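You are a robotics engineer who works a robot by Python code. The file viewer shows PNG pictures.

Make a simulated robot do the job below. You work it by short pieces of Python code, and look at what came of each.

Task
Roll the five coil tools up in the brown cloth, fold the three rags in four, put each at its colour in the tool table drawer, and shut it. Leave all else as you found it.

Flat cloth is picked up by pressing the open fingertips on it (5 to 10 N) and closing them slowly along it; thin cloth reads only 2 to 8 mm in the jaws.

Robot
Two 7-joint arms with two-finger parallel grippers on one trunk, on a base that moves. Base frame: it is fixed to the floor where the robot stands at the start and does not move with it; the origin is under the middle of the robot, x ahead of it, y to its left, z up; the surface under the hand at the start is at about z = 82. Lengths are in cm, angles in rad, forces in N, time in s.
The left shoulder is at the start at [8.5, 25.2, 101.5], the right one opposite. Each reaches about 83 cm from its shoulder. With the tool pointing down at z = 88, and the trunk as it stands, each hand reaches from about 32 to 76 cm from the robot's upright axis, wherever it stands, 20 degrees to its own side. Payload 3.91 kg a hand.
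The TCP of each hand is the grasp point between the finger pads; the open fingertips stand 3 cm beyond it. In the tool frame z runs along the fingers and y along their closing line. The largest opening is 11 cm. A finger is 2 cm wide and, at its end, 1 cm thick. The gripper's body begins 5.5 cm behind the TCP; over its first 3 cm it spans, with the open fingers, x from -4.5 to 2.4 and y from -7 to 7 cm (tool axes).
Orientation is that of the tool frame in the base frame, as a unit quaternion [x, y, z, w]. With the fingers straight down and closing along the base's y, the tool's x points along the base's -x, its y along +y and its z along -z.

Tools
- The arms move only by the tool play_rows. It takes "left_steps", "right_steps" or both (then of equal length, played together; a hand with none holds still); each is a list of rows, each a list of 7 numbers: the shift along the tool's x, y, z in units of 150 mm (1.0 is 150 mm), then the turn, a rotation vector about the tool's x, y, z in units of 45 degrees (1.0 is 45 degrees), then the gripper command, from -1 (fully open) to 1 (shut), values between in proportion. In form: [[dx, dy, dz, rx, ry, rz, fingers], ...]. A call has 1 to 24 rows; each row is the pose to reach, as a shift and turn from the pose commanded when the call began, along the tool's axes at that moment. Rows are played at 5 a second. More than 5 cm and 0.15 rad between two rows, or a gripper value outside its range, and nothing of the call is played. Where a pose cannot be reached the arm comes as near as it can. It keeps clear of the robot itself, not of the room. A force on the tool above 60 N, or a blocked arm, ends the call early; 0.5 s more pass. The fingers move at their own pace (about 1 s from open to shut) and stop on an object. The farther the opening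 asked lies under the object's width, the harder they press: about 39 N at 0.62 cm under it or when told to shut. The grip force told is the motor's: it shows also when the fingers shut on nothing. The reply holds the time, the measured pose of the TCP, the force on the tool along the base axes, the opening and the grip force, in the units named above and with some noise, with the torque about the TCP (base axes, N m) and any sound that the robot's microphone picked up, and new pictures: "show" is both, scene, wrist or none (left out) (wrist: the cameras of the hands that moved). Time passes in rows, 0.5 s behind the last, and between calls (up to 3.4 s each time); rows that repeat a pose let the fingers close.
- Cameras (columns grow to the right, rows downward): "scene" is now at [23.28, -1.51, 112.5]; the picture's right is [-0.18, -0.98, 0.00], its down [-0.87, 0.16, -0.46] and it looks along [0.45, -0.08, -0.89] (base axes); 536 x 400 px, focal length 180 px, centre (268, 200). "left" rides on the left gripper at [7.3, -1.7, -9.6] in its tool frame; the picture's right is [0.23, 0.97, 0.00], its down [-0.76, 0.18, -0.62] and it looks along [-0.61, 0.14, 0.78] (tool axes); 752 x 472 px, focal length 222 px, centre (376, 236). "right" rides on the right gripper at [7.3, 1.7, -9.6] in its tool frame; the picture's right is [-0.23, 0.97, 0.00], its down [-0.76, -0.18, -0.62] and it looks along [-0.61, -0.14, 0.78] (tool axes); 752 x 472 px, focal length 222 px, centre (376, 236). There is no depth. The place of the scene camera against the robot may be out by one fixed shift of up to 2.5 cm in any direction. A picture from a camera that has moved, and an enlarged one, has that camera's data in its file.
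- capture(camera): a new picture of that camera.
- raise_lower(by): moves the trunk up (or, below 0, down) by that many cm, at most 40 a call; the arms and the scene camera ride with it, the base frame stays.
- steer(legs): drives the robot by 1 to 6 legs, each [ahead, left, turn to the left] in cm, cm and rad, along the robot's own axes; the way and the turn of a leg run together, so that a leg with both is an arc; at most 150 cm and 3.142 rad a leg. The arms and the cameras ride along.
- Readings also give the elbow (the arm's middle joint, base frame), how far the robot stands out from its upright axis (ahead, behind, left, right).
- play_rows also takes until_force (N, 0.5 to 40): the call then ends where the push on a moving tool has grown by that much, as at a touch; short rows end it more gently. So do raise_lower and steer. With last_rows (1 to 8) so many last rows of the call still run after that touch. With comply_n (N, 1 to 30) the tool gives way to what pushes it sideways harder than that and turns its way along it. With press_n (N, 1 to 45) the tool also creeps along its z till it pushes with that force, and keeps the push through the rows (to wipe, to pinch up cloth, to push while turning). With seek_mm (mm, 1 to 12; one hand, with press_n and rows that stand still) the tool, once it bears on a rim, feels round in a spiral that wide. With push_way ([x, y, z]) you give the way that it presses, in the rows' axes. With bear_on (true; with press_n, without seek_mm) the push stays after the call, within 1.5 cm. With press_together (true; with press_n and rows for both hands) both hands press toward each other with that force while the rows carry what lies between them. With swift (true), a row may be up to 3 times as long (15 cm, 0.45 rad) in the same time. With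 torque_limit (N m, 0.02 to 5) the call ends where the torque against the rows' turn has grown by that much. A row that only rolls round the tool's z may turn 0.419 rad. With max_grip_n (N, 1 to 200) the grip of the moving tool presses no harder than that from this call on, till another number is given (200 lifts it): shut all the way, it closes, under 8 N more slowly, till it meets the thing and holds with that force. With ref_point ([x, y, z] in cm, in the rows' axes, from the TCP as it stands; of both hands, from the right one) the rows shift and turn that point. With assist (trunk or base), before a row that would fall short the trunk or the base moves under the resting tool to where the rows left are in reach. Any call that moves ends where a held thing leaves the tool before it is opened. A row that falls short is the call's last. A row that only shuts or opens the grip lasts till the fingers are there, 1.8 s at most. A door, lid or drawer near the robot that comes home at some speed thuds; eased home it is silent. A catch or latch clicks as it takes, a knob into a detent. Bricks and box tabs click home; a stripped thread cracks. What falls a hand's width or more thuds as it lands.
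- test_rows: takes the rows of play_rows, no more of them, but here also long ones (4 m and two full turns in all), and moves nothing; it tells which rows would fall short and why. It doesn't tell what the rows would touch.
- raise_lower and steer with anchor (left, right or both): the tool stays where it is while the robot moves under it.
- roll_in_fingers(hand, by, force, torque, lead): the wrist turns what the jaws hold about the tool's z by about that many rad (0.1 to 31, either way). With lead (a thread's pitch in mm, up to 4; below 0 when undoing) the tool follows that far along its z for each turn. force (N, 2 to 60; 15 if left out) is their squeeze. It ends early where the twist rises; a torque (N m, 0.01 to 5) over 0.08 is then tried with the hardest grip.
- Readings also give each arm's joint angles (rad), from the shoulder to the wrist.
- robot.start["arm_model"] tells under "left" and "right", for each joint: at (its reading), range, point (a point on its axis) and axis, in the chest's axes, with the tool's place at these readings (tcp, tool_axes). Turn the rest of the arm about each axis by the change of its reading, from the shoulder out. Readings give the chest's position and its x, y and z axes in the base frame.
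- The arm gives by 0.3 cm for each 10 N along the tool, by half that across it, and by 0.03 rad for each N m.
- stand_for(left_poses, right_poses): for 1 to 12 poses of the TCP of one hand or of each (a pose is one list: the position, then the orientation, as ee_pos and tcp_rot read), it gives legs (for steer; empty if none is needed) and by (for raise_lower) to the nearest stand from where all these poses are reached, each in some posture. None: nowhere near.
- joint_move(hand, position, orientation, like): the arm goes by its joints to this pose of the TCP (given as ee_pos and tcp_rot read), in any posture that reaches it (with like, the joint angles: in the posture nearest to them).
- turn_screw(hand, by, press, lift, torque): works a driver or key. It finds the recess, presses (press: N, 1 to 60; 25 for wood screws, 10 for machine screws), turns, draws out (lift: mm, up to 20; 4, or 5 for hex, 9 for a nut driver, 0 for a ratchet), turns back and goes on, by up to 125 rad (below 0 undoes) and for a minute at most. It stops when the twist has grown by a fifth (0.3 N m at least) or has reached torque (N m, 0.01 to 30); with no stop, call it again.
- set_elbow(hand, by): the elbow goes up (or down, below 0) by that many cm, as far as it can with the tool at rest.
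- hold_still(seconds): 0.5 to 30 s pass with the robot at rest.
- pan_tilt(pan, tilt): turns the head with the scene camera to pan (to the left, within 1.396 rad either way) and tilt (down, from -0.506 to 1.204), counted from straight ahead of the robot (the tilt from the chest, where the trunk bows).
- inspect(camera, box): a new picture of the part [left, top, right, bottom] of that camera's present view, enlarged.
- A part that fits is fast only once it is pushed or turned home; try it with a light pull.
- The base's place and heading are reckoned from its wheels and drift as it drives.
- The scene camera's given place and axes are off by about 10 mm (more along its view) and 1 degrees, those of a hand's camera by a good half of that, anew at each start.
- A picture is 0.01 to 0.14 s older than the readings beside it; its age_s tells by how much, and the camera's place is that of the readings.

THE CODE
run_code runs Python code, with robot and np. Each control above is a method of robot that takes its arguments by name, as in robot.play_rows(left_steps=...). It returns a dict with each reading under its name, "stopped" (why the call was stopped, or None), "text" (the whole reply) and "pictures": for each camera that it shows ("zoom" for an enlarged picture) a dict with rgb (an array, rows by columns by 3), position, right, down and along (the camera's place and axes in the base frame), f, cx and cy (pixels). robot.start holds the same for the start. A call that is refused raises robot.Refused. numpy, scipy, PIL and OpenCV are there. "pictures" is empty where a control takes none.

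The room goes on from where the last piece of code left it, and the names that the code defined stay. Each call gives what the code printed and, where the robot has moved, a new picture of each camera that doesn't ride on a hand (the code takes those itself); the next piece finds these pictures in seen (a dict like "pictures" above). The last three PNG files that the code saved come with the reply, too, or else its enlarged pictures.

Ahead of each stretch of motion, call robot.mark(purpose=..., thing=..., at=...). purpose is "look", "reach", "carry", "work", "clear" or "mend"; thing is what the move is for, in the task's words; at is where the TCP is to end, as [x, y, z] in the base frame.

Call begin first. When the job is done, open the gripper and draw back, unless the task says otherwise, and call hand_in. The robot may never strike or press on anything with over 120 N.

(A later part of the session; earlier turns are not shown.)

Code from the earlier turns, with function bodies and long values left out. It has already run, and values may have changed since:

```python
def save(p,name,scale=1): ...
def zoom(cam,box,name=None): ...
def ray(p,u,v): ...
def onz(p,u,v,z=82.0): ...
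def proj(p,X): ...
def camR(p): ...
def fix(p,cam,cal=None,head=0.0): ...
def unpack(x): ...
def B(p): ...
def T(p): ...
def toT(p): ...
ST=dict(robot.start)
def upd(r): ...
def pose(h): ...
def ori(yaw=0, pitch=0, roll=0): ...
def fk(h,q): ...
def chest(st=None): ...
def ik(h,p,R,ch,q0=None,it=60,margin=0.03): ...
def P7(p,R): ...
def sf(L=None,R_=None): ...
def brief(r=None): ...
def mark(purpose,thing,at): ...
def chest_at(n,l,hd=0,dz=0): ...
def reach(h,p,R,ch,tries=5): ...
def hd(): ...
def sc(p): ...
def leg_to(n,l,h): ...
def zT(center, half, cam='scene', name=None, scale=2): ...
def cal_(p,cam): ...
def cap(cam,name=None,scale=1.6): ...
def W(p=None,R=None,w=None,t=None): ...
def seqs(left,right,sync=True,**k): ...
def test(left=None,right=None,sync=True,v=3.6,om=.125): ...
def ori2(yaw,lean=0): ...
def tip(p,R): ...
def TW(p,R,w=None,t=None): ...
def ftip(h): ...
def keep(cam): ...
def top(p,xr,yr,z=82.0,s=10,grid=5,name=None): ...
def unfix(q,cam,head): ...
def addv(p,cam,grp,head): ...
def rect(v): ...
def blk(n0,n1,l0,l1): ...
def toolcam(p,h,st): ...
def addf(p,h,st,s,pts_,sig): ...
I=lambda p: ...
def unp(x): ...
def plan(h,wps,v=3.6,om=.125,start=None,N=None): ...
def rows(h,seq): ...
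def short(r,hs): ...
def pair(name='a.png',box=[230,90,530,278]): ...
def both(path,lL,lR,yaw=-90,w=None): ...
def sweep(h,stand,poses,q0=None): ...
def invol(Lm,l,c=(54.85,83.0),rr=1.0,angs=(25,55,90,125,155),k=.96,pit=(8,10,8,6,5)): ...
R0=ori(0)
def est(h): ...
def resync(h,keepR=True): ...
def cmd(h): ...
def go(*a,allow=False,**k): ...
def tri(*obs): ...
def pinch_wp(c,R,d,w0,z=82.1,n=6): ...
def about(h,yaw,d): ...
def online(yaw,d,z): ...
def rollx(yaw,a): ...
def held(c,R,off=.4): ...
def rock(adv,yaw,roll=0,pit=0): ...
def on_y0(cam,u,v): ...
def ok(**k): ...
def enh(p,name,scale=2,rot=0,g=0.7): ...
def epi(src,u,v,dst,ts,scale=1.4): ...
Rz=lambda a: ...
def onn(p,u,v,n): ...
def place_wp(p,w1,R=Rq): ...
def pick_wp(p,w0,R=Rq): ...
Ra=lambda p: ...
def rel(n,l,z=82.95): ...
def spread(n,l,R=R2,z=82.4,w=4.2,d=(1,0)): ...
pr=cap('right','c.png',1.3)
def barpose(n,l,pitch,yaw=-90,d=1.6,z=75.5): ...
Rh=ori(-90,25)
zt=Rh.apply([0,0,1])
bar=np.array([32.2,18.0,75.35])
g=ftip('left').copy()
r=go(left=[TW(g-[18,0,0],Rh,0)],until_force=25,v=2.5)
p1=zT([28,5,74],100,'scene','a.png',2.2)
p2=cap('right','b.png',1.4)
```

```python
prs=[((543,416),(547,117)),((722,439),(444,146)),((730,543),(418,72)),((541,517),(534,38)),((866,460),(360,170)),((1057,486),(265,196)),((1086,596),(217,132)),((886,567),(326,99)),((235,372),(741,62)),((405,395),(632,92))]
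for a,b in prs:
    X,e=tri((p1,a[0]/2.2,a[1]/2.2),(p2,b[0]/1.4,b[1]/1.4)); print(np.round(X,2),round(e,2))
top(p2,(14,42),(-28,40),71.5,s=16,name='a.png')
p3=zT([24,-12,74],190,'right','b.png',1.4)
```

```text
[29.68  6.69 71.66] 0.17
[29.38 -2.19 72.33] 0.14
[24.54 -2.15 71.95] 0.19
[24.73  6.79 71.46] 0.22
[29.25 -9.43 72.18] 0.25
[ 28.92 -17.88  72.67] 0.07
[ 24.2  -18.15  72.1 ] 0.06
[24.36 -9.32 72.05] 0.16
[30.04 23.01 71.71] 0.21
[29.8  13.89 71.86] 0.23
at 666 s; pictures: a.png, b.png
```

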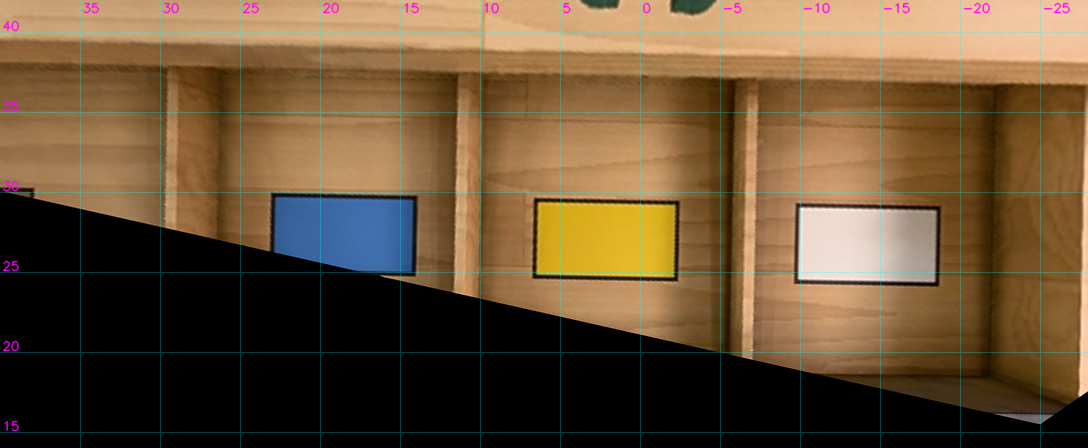

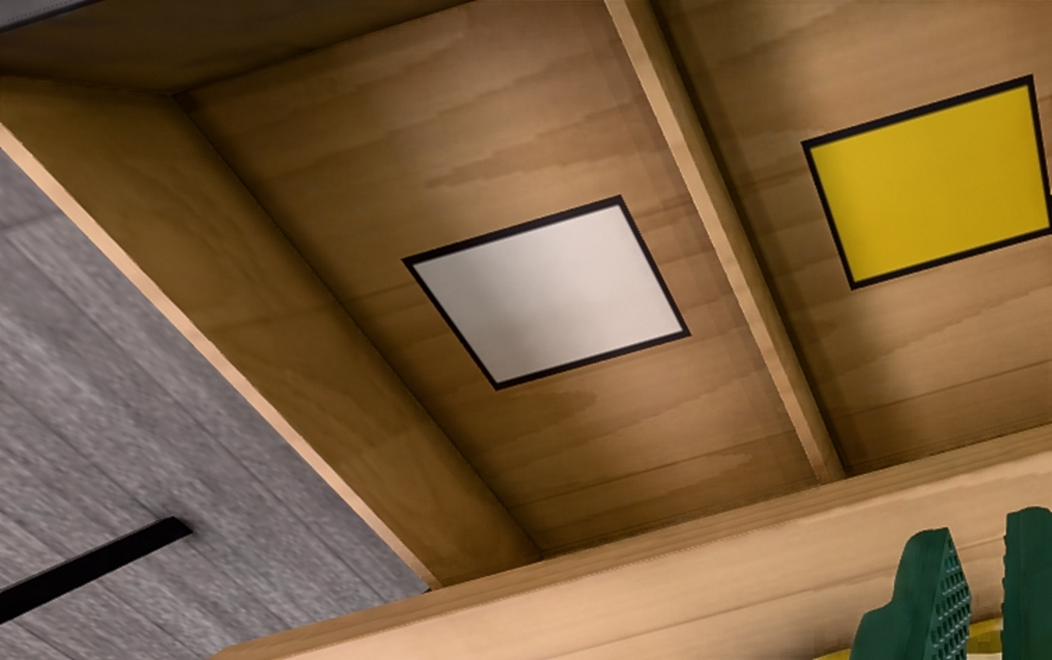

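```python
def sw2(h,stand,poses,q0=None):
    ch=chest_at(*stand); q=np.array(q0 if q0 is not None else ST[h+'_joint angles']); out=[]
    for p,R in poses:
        q,e,el=ik(h,tip(p,R),R,ch,q,it=100,margin=0.01); out.append('%.1f(q4 %.2f q6 %.2f q7 %.2f el%d)'%(e,q[3],q[5],q[6],el[2]))
    return ' '.join(out)
st=(-11.3,14.3,0,0)
print(chest_at(*st),chest())
for nn in (22.5,19.5):
    print('blue',sw2('right',st,[([58,-16,82],R0),([45,5,95],ori(45)),([30,18.5,83],ori(90)),([nn,18.5,73],ori(90))]))
    print('yel ',sw2('right',st,[([46,0,82],R0),([38,2,95],ori(45)),([30,2.3,83],ori(90)),([nn,2.3,73],ori(90))]))
    print('whi ',sw2('right',st,[([46,17,82],R0),([38,2,95],ori(-45)),([30,-13.7,83],ori(-90)),([nn,-13.7,73],ori(-90))]))
    print('whiL',sw2('left',st,[([46,17,82],R0),([38,2,95],ori(-45)),([30,-13.7,83],ori(-90)),([nn,-13.7,73],ori(-90))]))
```

```text
(array([ -6.7,  14.3, 114.2]), array([[ 0.89,  0.  ,  0.46],
       [ 0.  ,  1.  ,  0.  ],
       [-0.46,  0.  ,  0.89]])) (array([ -6.54,  14.33, 114.44]), array([[ 0.89, -0.01,  0.45],
       [ 0.01,  1.  ,  0.  ],
       [-0.45, -0.  ,  0.89]]))
blue 0.0(q4 0.44 q6 1.41 q7 -2.99 el108) 0.0(q4 1.42 q6 1.58 q7 -2.88 el116) 1.3(q4 1.76 q6 1.20 q7 -2.99 el115) 0.0(q4 1.82 q6 1.08 q7 -2.82 el109)
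yel  0.0(q4 1.40 q6 1.38 q7 -2.19 el109) 0.0(q4 1.78 q6 1.57 q7 -2.70 el116) 2.2(q4 2.14 q6 0.71 q7 -2.99 el127) 0.0(q4 2.16 q6 0.65 q7 -2.70 el120)
whi  0.0(q4 1.02 q6 1.41 q7 -2.10 el109) 0.0(q4 1.78 q6 1.58 q7 -1.13 el116) 0.0(q4 2.14 q6 1.38 q7 -0.49 el111) 0.0(q4 2.25 q6 1.20 q7 -0.32 el107)
whiL 0.0(q4 1.19 q6 -1.63 q7 1.00 el103) 0.0(q4 1.14 q6 -1.79 q7 0.51 el110) 6.6(q4 1.05 q6 -1.50 q7 -0.06 el108) 6.4(q4 1.11 q6 -1.52 q7 -0.01 el99)
blue 0.0(q4 0.44 q6 1.41 q7 -2.99 el108) 0.0(q4 1.42 q6 1.58 q7 -2.88 el116) 1.3(q4 1.76 q6 1.20 q7 -2.99 el115) 0.0(q4 1.89 q6 1.08 q7 -2.71 el109)
yel  0.0(q4 1.40 q6 1.38 q7 -2.19 el109) 0.0(q4 1.78 q6 1.57 q7 -2.70 el116) 2.2(q4 2.14 q6 0.71 q7 -2.99 el127) 0.0(q4 2.24 q6 0.69 q7 -2.54 el119)
whi  0.0(q4 1.02 q6 1.41 q7 -2.10 el109) 0.0(q4 1.78 q6 1.58 q7 -1.13 el116) 0.0(q4 2.14 q6 1.38 q7 -0.49 el111) 0.0(q4 2.34 q6 1.21 q7 -0.26 el107)
whiL 0.0(q4 1.19 q6 -1.63 q7 1.00 el103) 0.0(q4 1.14 q6 -1.79 q7 0.51 el110) 6.6(q4 1.05 q6 -1.50 q7 -0.06 el108) 6.6(q4 1.18 q6 -1.58 q7 0.04 el98)
at 666 s; pictures: none, as the robot has not moved
```

```python
g=ftip('left').copy(); resync('left')
R6=ori(-90,6)
mark('reach','yellow rag',[41.5,-5.5,89])
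L=[TW(g,Rh,2.7,t=3),TW(g-6.5*zt+[0.5,0,0],Rh,2.7),TW([19,27,88],ori(-70,12),3.2),TW([32,46,94],ori(-20,0),3.2)]
Rr=[TW([38,-2.5,89],ori(-45,3,3),4.0),TW([41.3,-5.5,86.5],R6,4.0)]
test(left=L,right=Rr,sync=False)
r=go(left=L,right=Rr,sync=False)
pr=cap('right','a.png',1.3)
top(pr,(35,57),(-17,7),82.5,s=30,name='b.png')
ps=zT([27,40,74],100,'scene','c.png',2)
```

```text
16 rows: left hand would fall short: row 5, 6, 7, 8, 9, 10, 11, 12, 13, 14, 15, 16 (row 5: the arm would meet the robot's body; short by 0.3 cm and 0.0 rad; another posture of the arm reaches the last pose; with assist the robot looks for a place from which the rows are in reach)
Traceback (most recent call last):
  File "code206", line 7, in <module>
    r=go(left=L,right=Rr,sync=False)
  File "code51", line 4, in go
    r=_go(*a,**k)
  File "code33", line 8, in go
    if 'every row is in reach' not in t['text']: raise RuntimeError('not played (%d rows): '%n+t['text'])
                                                 ^^^^^^^^^^^^^^^^^^^^^^^^^^^^^^^^^^^^^^^^^^^^^^^^^^^^^^^^
RuntimeError: not played (16 rows): left hand would fall short: row 5, 6, 7, 8, 9, 10, 11, 12, 13, 14, 15, 16 (row 5: the arm would meet the robot's body; short by 0.3 cm and 0.0 rad; another posture of the arm reaches the last pose; with assist the robot looks for a place from which the rows are in reach)
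at 666 s; pictures: scene
```

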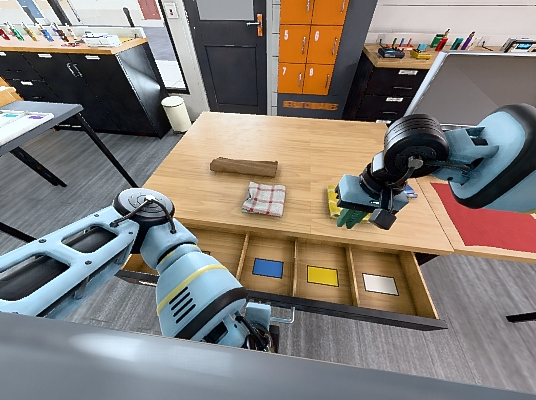

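```python
b=g-1.4*zt; print(b)
L=[TW(g,Rh,2.5,t=3),TW(b+[0,0,1.5],ori(-90,14),2.5),TW(b+[0.5,0.5,6],ori(-90,4),2.5),TW([21,27,87],ori(-70,0),3.2),TW([32,46,94],ori(-20,0),3.2)]
if ok(left=L,right=Rr,sync=False):
    r=go(left=L,right=Rr,sync=False)
    pr=cap('right','a.png',1.3)
    top(pr,(35,57),(-17,7),82.5,s=30,name='b.png')
    ps=zT([27,40,74],100,'scene','c.png',2)
else: test(left=L,right=Rr,sync=False)
```

```text
[14.43 18.34 75.24]
l tip [31.81 45.9  94.05] z [-0.  0. -1.] w 3.19 g 0.2 F [ 0.1 -0.8 -0.6] q [ 1.9   1.14 -1.32  2.08  1.58 -1.71  0.58] el [ 12.  69. 112.]
r tip [41.34 -5.61 86.66] z [ 0.11 -0.   -0.99] w 3.98 g 0.1 F [ 0.5 -0.7  0.8] q [ 1.99  0.75 -1.66  1.82 -1.74  1.41 -0.48] el [ 22. -31. 112.]
  t 671.3 rows 17 {'left': array([-0.18, -0.11,  0.05]), 'right': array([ 0.02, -0.1 ,  0.16])}
at 671 s; pictures: scene, a.png, b.png, c.png
```

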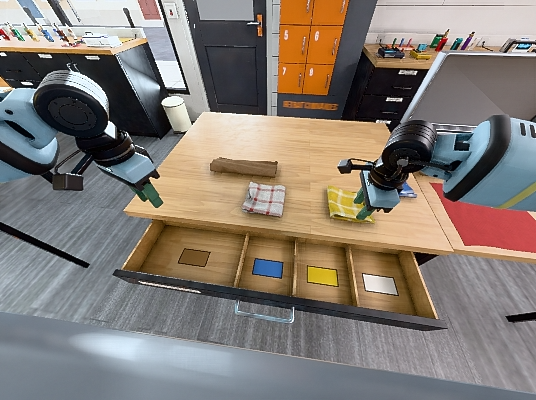

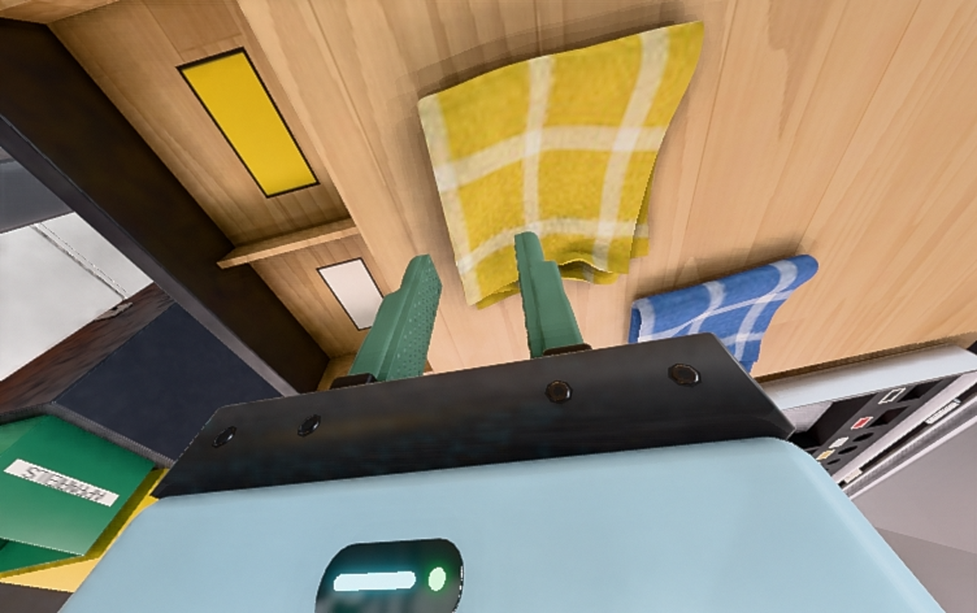

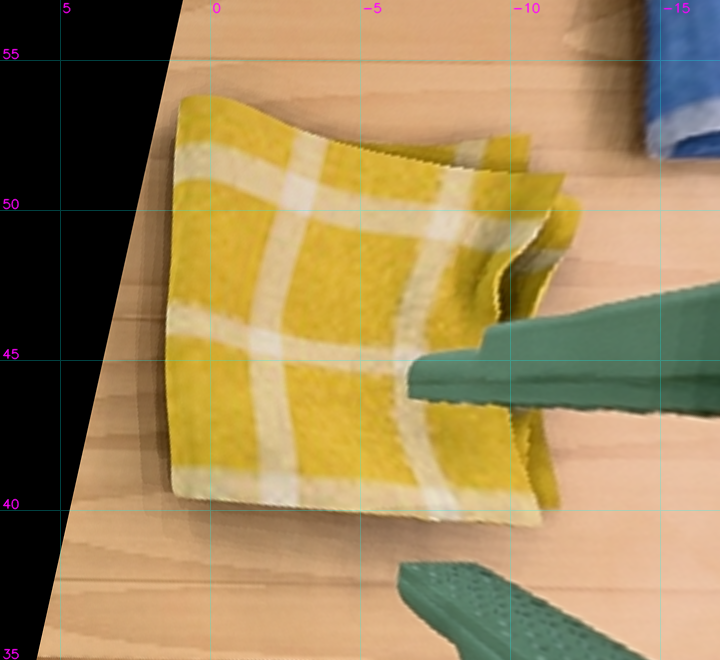

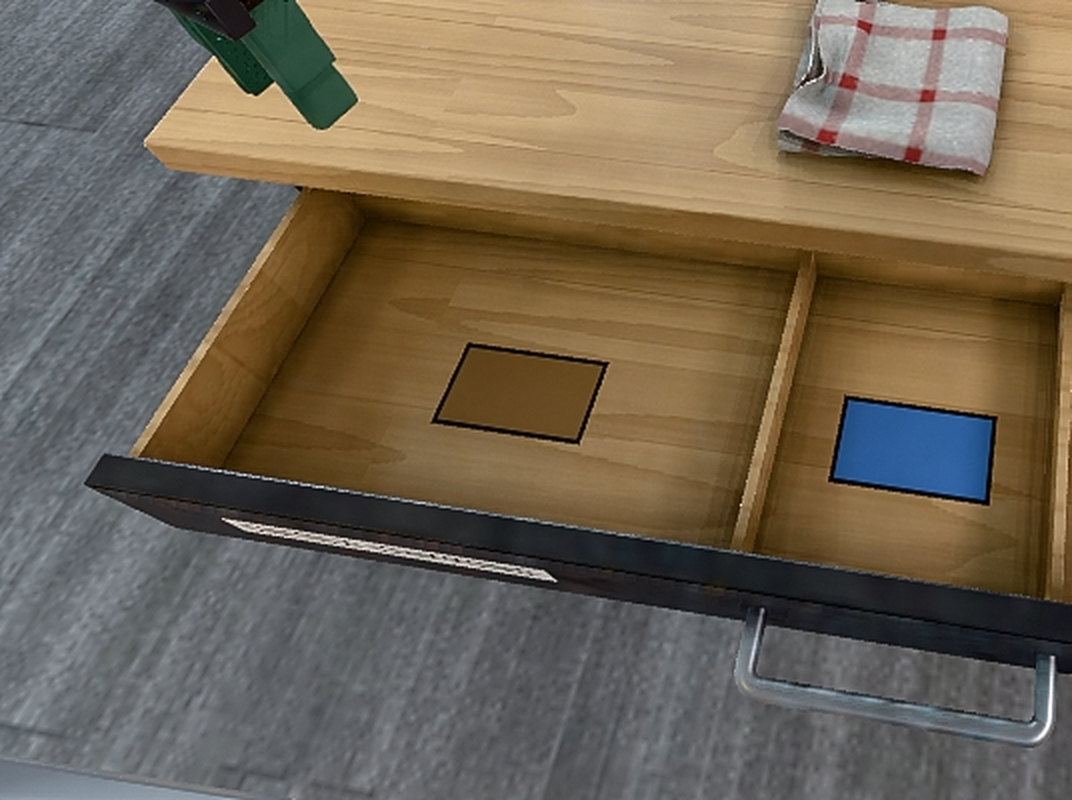

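```python
mark('reach','yellow rag',[43.2,-5.3,85.3])
r=go(right=[TW([41.55,-5.3,83.2],R6,4.0,t=3)],quiet=True)
r=go(right=pinch_wp([41.55,-5.3],R6,(1,0),4.0,z=82.4),press_n=7)
pr=zT([44,-5,83],200,'right','a.png',1.3)
p=zT([45,-5,83],55,'scene','b.png',2)
```

```text
r tip [43.49 -5.43 82.35] z [ 0.11 -0.   -0.99] w 0.32 g 39.3 F [-0.6 -1.   6.8] q [ 1.93  0.69 -1.7   1.69 -1.77  1.33 -0.52] el [ 23. -29. 110.]
  t 675.0 rows 11 {'right': array([ 0.09, -0.13, -0.05])}
at 675 s; pictures: scene, a.png, b.png
```

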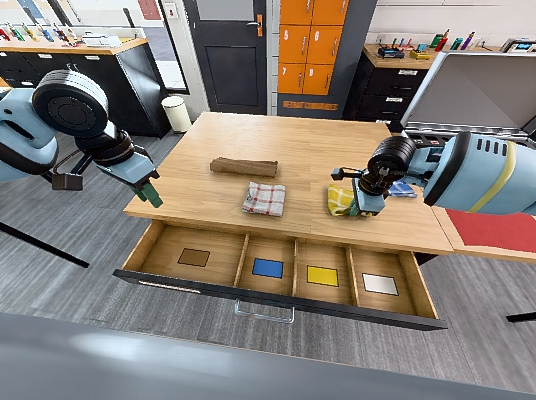

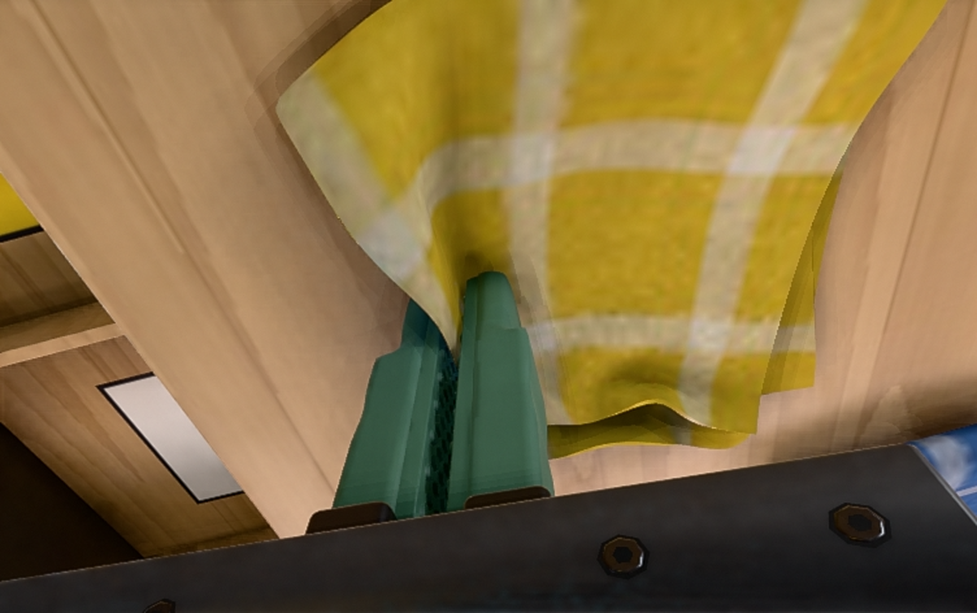

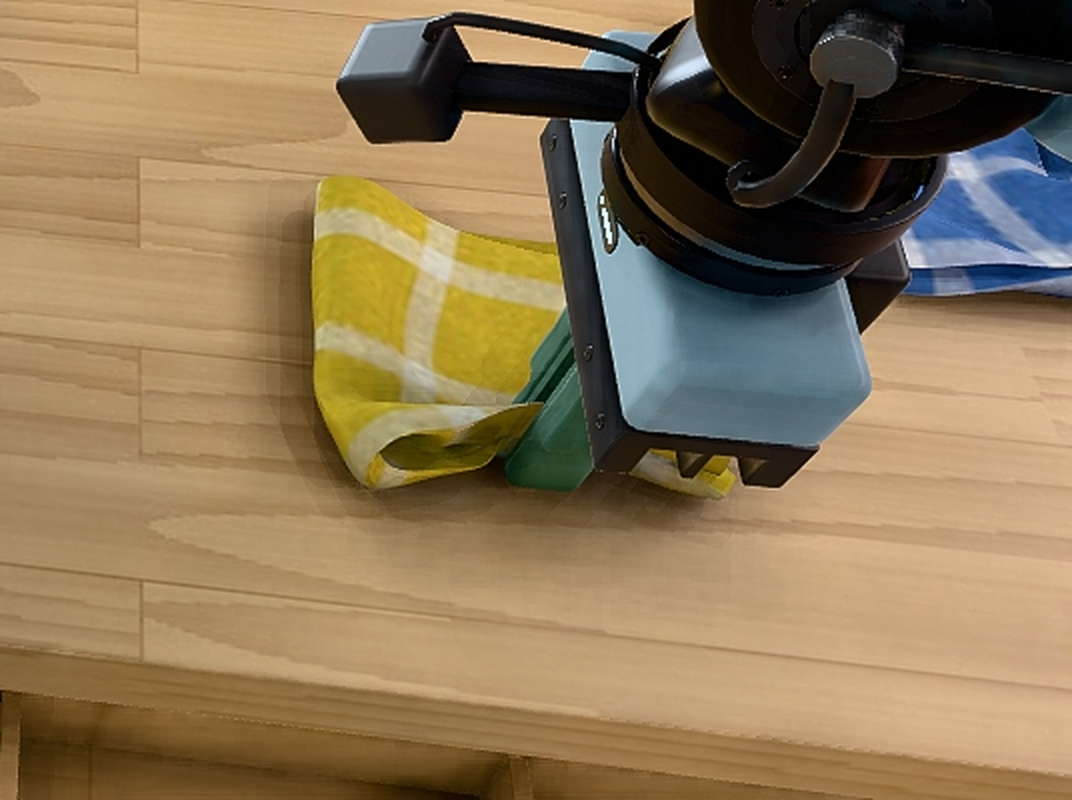

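```python
mark('carry','yellow rag',[23.5,2.3,76])
r=go(right=[TW([43.4,-5.2,87.5],R6,0,t=4)])
pr=zT([45,-4,85],240,'right','a.png',1.3)
p=zT([45,-5,85],55,'scene','b.png',2)
pl=zT([45,-4,85],80,'left','c.png',1.3)
```

```text
r tip [43.32 -5.35 87.31] z [ 0.1  -0.   -0.99] w 0.31 g 39.1 F [ 0.6  0.9 -0.2] q [ 2.    0.7  -1.65  1.73 -1.7   1.42 -0.53] el [ 23. -30. 112.]
  t 676.3 rows 4 {'right': array([-0.08, -0.15, -0.19])}
at 676 s; pictures: scene, a.png, b.png, c.png
```

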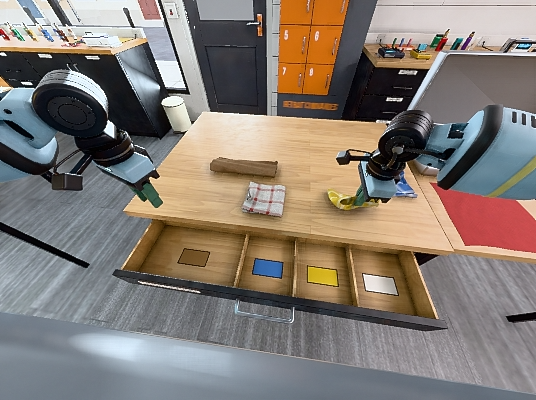

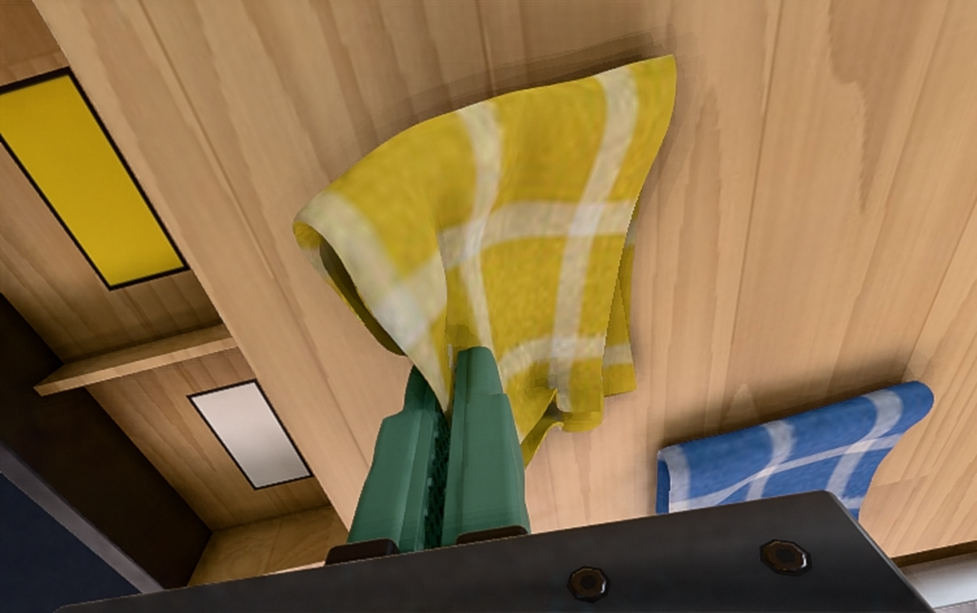

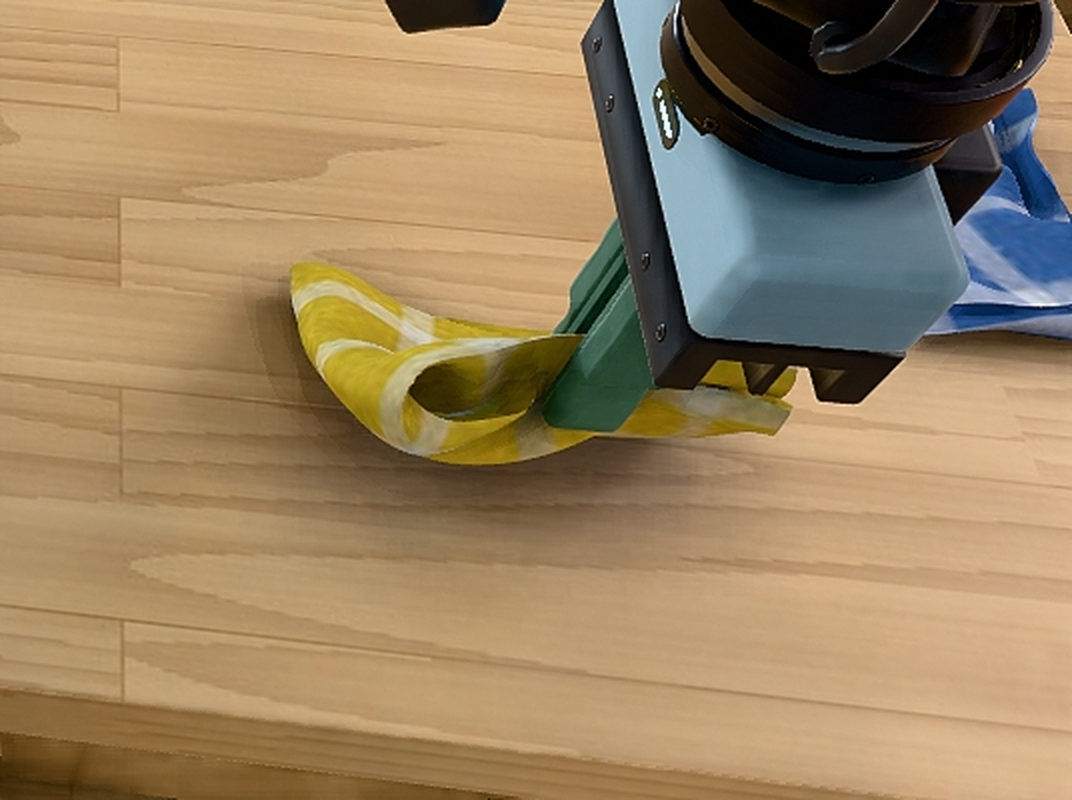

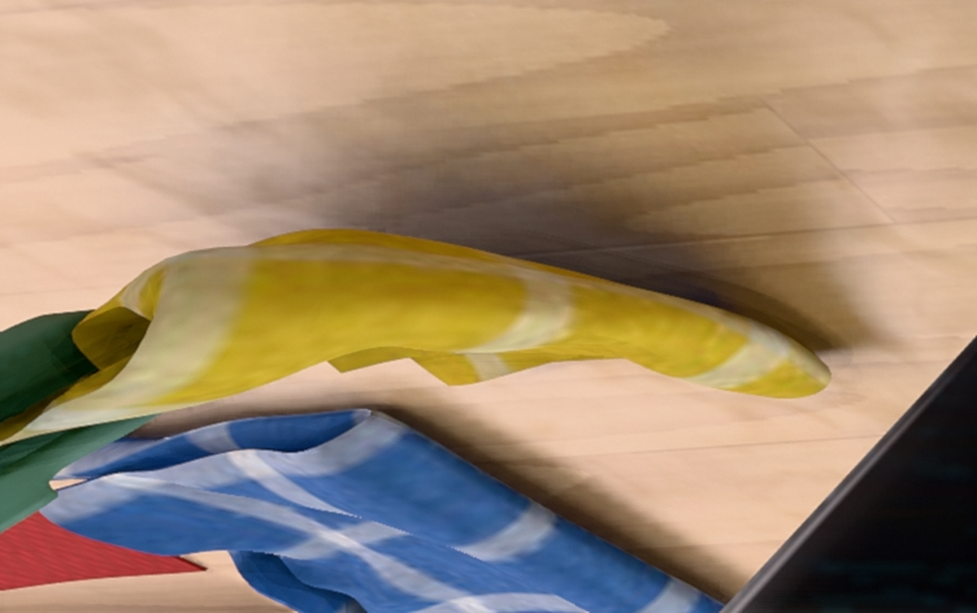

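```python
Rr=[TW([42.5,-4.3,93],R6,0),TW([35,0.5,94.5],R6,0),TW([28.5,2.3,92.5],R6,0),TW([27.5,2.3,86.5],R6,0)]
r=go(right=Rr,v=2.6)
pr=zT([29,2,80],260,'right','a.png',1.3)
p=zT([29,2,79],55,'scene','b.png',2)
pl=zT([29,2,80],80,'left','c.png',1.3)
```

```text
r tip [27.32  2.13 86.47] z [ 0.1  -0.   -0.99] w 0.31 g 39.4 F [-0.3 -0.3 -0.8] q [ 1.99  0.65 -1.7   2.26 -1.81  1.48  0.06] el [ 24. -29. 112.]
  t 678.9 rows 11 {'right': array([-0.17, -0.16, -0.03])}
at 680 s; pictures: scene, a.png, b.png, c.png
```

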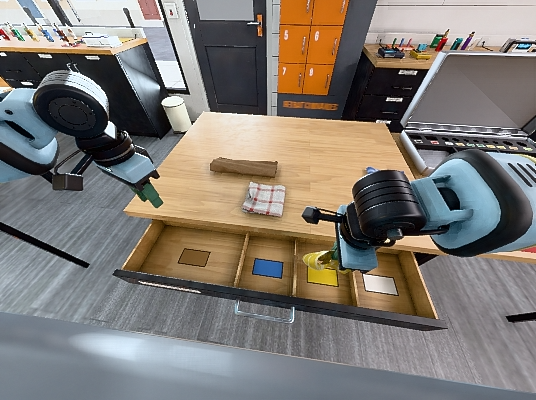

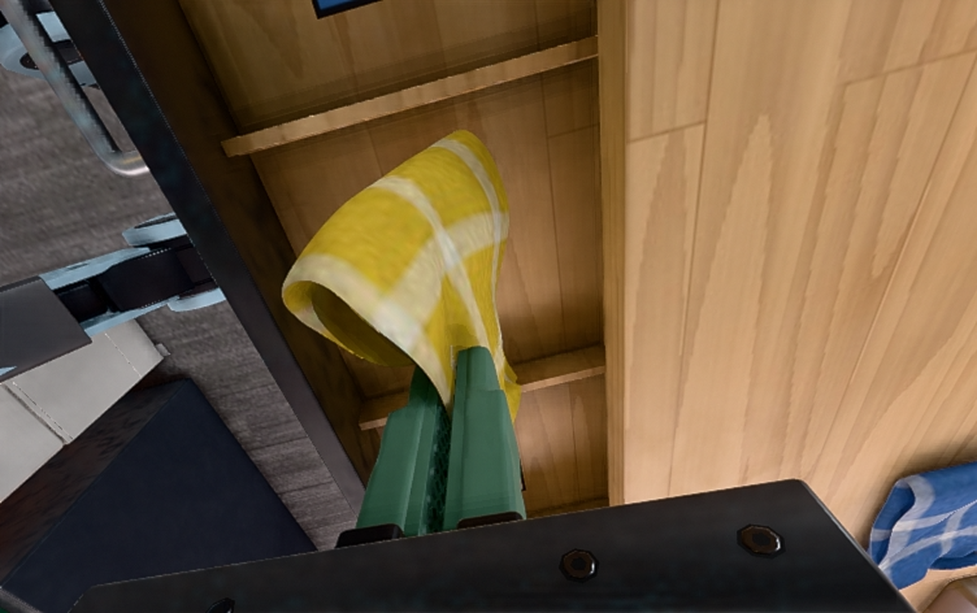

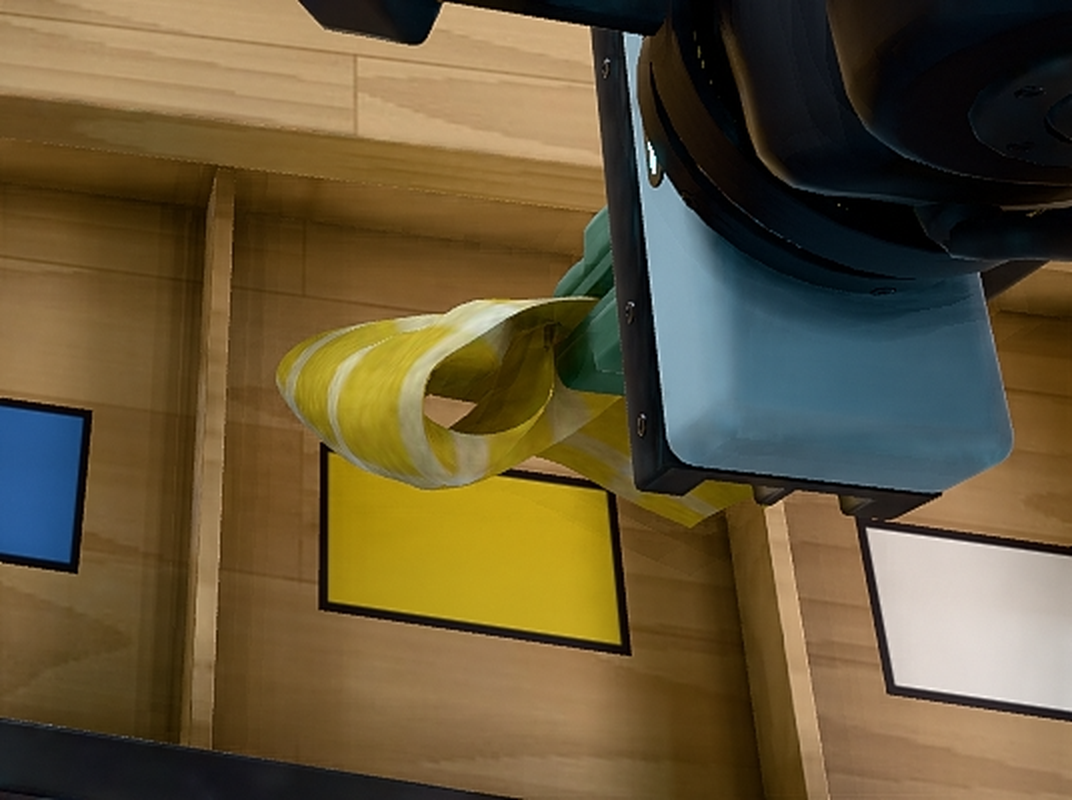

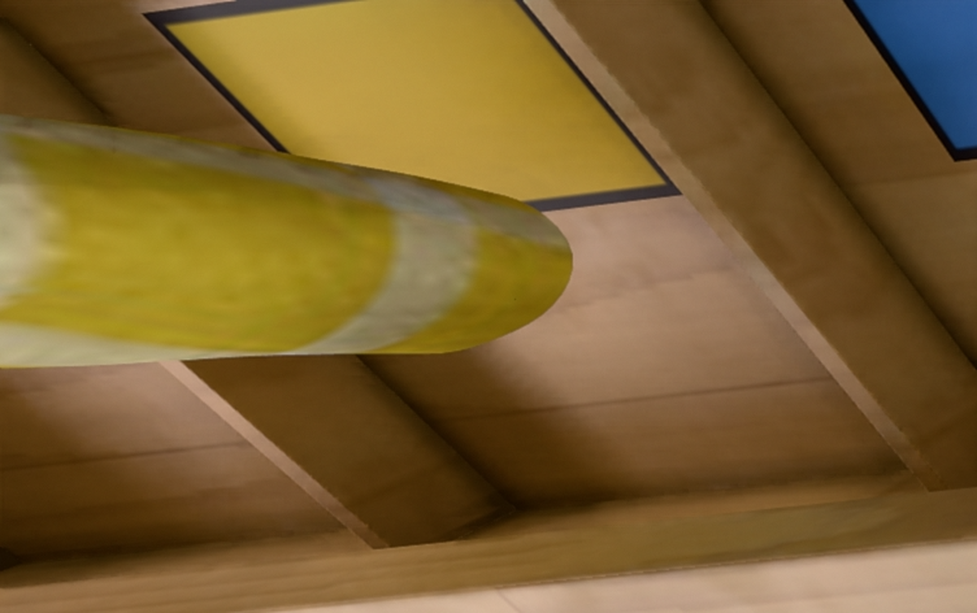

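```python
print(tri((pr,462/1.3,130/1.3),(pl,572/1.3,258/1.3)),tri((pr,462/1.3,130/1.3),(p,278/2,380/2)))
for z in (75,77,80,84,87): print(z,np.round(onz(p,693/2,525/2,z),1),np.round(onz(p,430/2,488/2,z),1),np.round(onz(pr,518/1.3,415/1.3,z),1))
for u,v in ((225,142),(597,38),(360,415),(603,348)): print('div',np.round(onz(pr,u/1.3,v/1.3,75.3),1))
for u,v in ((250,157),(597,62),(603,372)): print('div foot',np.round(onz(pr,u/1.3,v/1.3,71.9),1))
pl=zT([27,2,80],130,'left','c.png',1.3)
enh(zT([29,0,79],35,'scene'),'b.png',2)
```

```text
(array([29.79,  8.56, 76.89]), np.float64(0.13795456218261198)) (array([29.73,  8.67, 76.36]), np.float64(0.14589509129097017))
75 [27.4 -3.2 75. ] [27.6  4.2 75. ] [29.6 -8.  75. ]
77 [26.7 -2.5 77. ] [26.9  4.7 77. ] [29.5 -6.5 77. ]
80 [25.7 -1.4 80. ] [25.8  5.4 80. ] [29.3 -4.4 80. ]
84 [24.3  0.1 84. ] [24.4  6.3 84. ] [29.1 -1.5 84. ]
87 [23.2  1.2 87. ] [23.4  7.  87. ] [28.9  0.6 87. ]
div [19.4 10.5 75.3]
div [36.1 10.2 75.3]
div [19.3 -4.6 75.3]
div [35.7 -4.3 75.3]
div foot [19.   9.9 71.9]
div foot [37.2  9.5 71.9]
div foot [36.7 -8.2 71.9]
at 680 s; pictures: c.png, b.png
```

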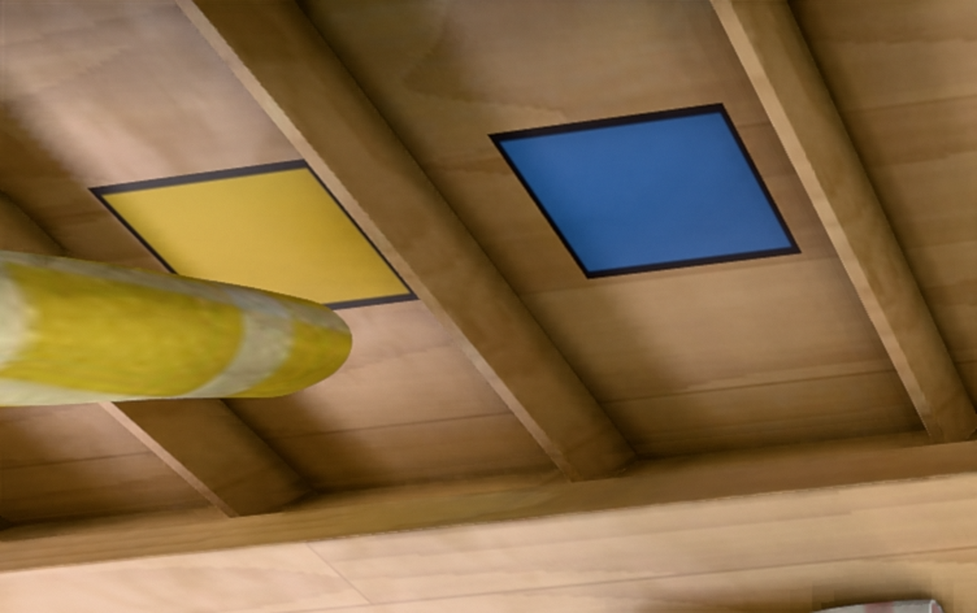

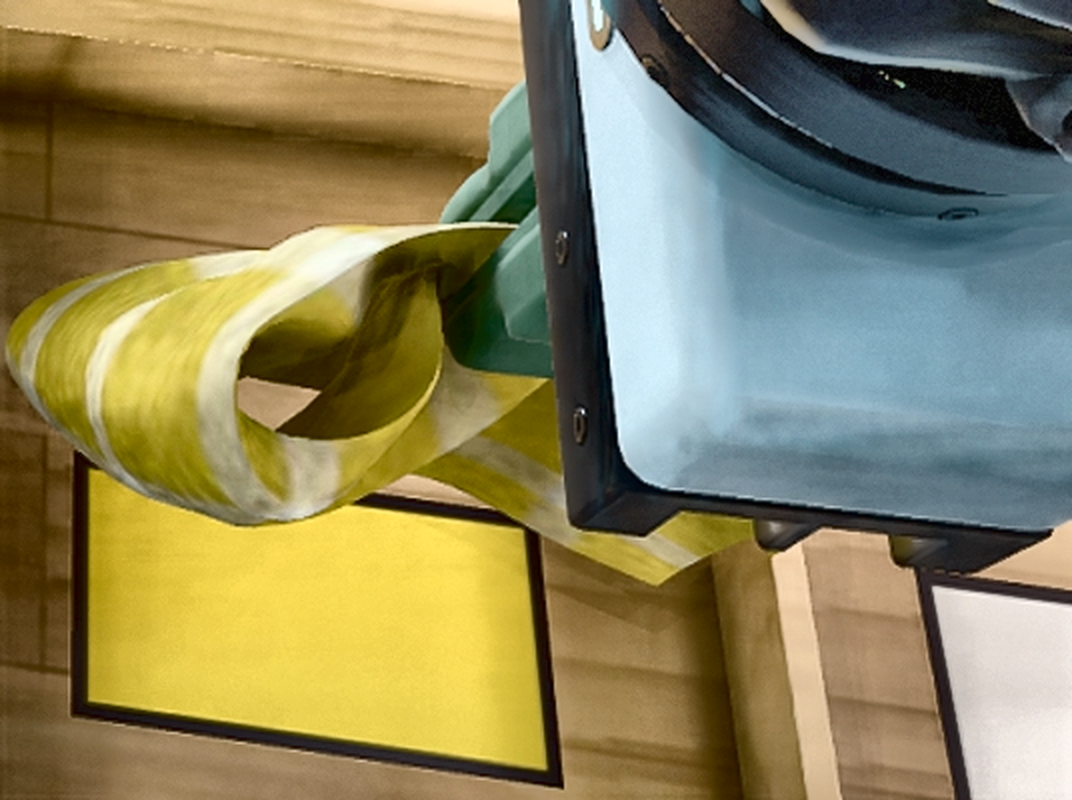

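```python
def laypath(l,dn=0,yaw=-90):
    return [TW([30.6+dn,l,84.6],ori(yaw,13),0),TW([28.3+dn,l,82.2],ori(yaw,19),0,t=2),TW([25.8+dn,l,79.4],ori(yaw,16),0,t=2),TW([24.4+dn,l,76.5],ori(yaw,10),0,t=2),TW([24.3+dn,l,74.2],ori(yaw,4),0,t=2)]
r=go(right=laypath(2.35),v=2.2)
pr=zT([28,2,73],260,'right','a.png',1.3)
p=zT([28,2,73],55,'scene','b.png',2)
pl=zT([27,2,75],110,'left','c.png',1.3)
```

```text
r tip [24.09  2.05 74.14] z [ 0.08  0.   -1.  ] w 0.31 g 39.1 F [0.1 0.3 0. ] q [ 1.78  0.61 -1.9   2.19 -2.12  1.33  0.13] el [ 23. -27. 105.]
  t 681.9 rows 10 {'right': array([-0.23, -0.31, -0.06])}
at 682 s; pictures: scene, a.png, b.png, c.png
```

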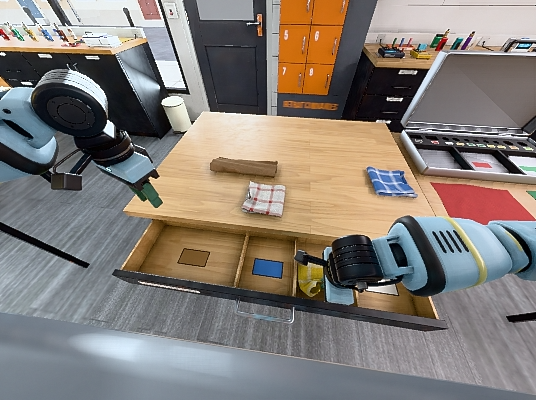

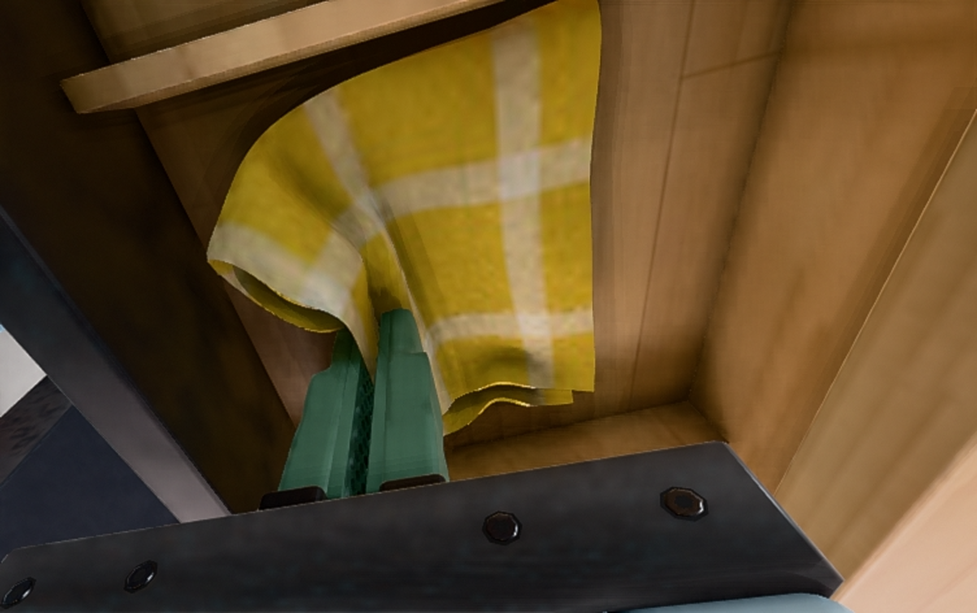

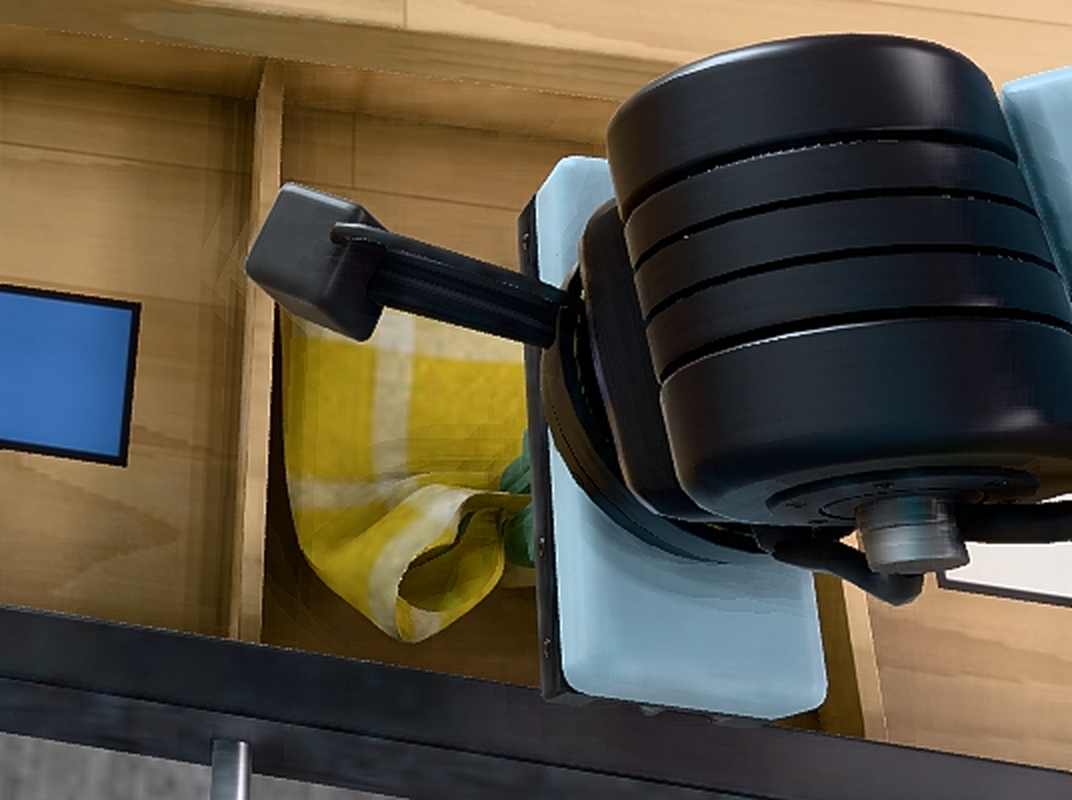

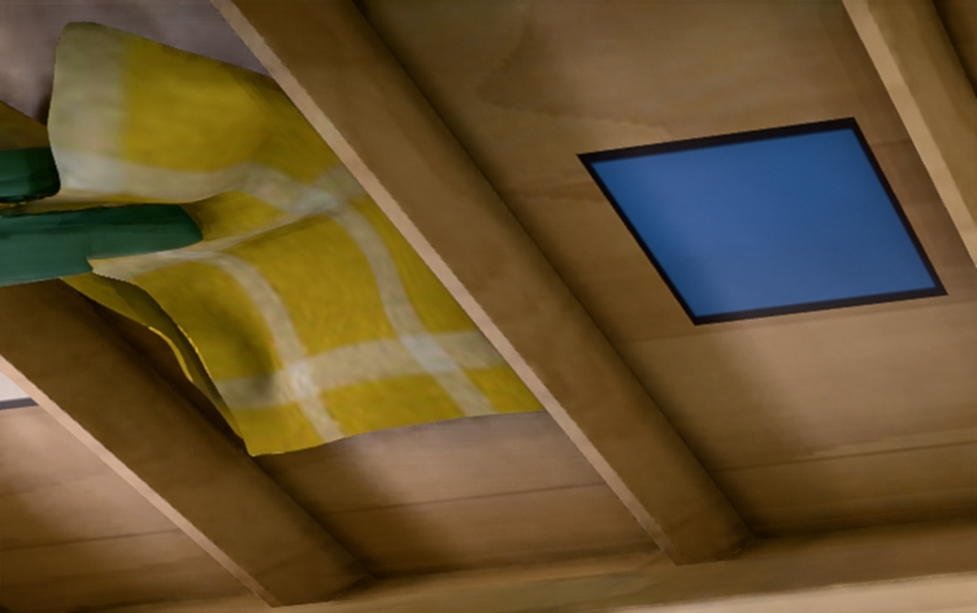

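```python
pr=zT([28,-3,72.5],110,'right'); enh(pr,'a.png',1.4)
pl=zT([26,-2,74],63,'left'); enh(pl,'c.png',1.4)
pr2=cap('right'); top(pr2,(17,39),(-8,13),72.5,s=34,name='b.png')
```

```text
at 682 s; pictures: a.png, c.png, b.png
```

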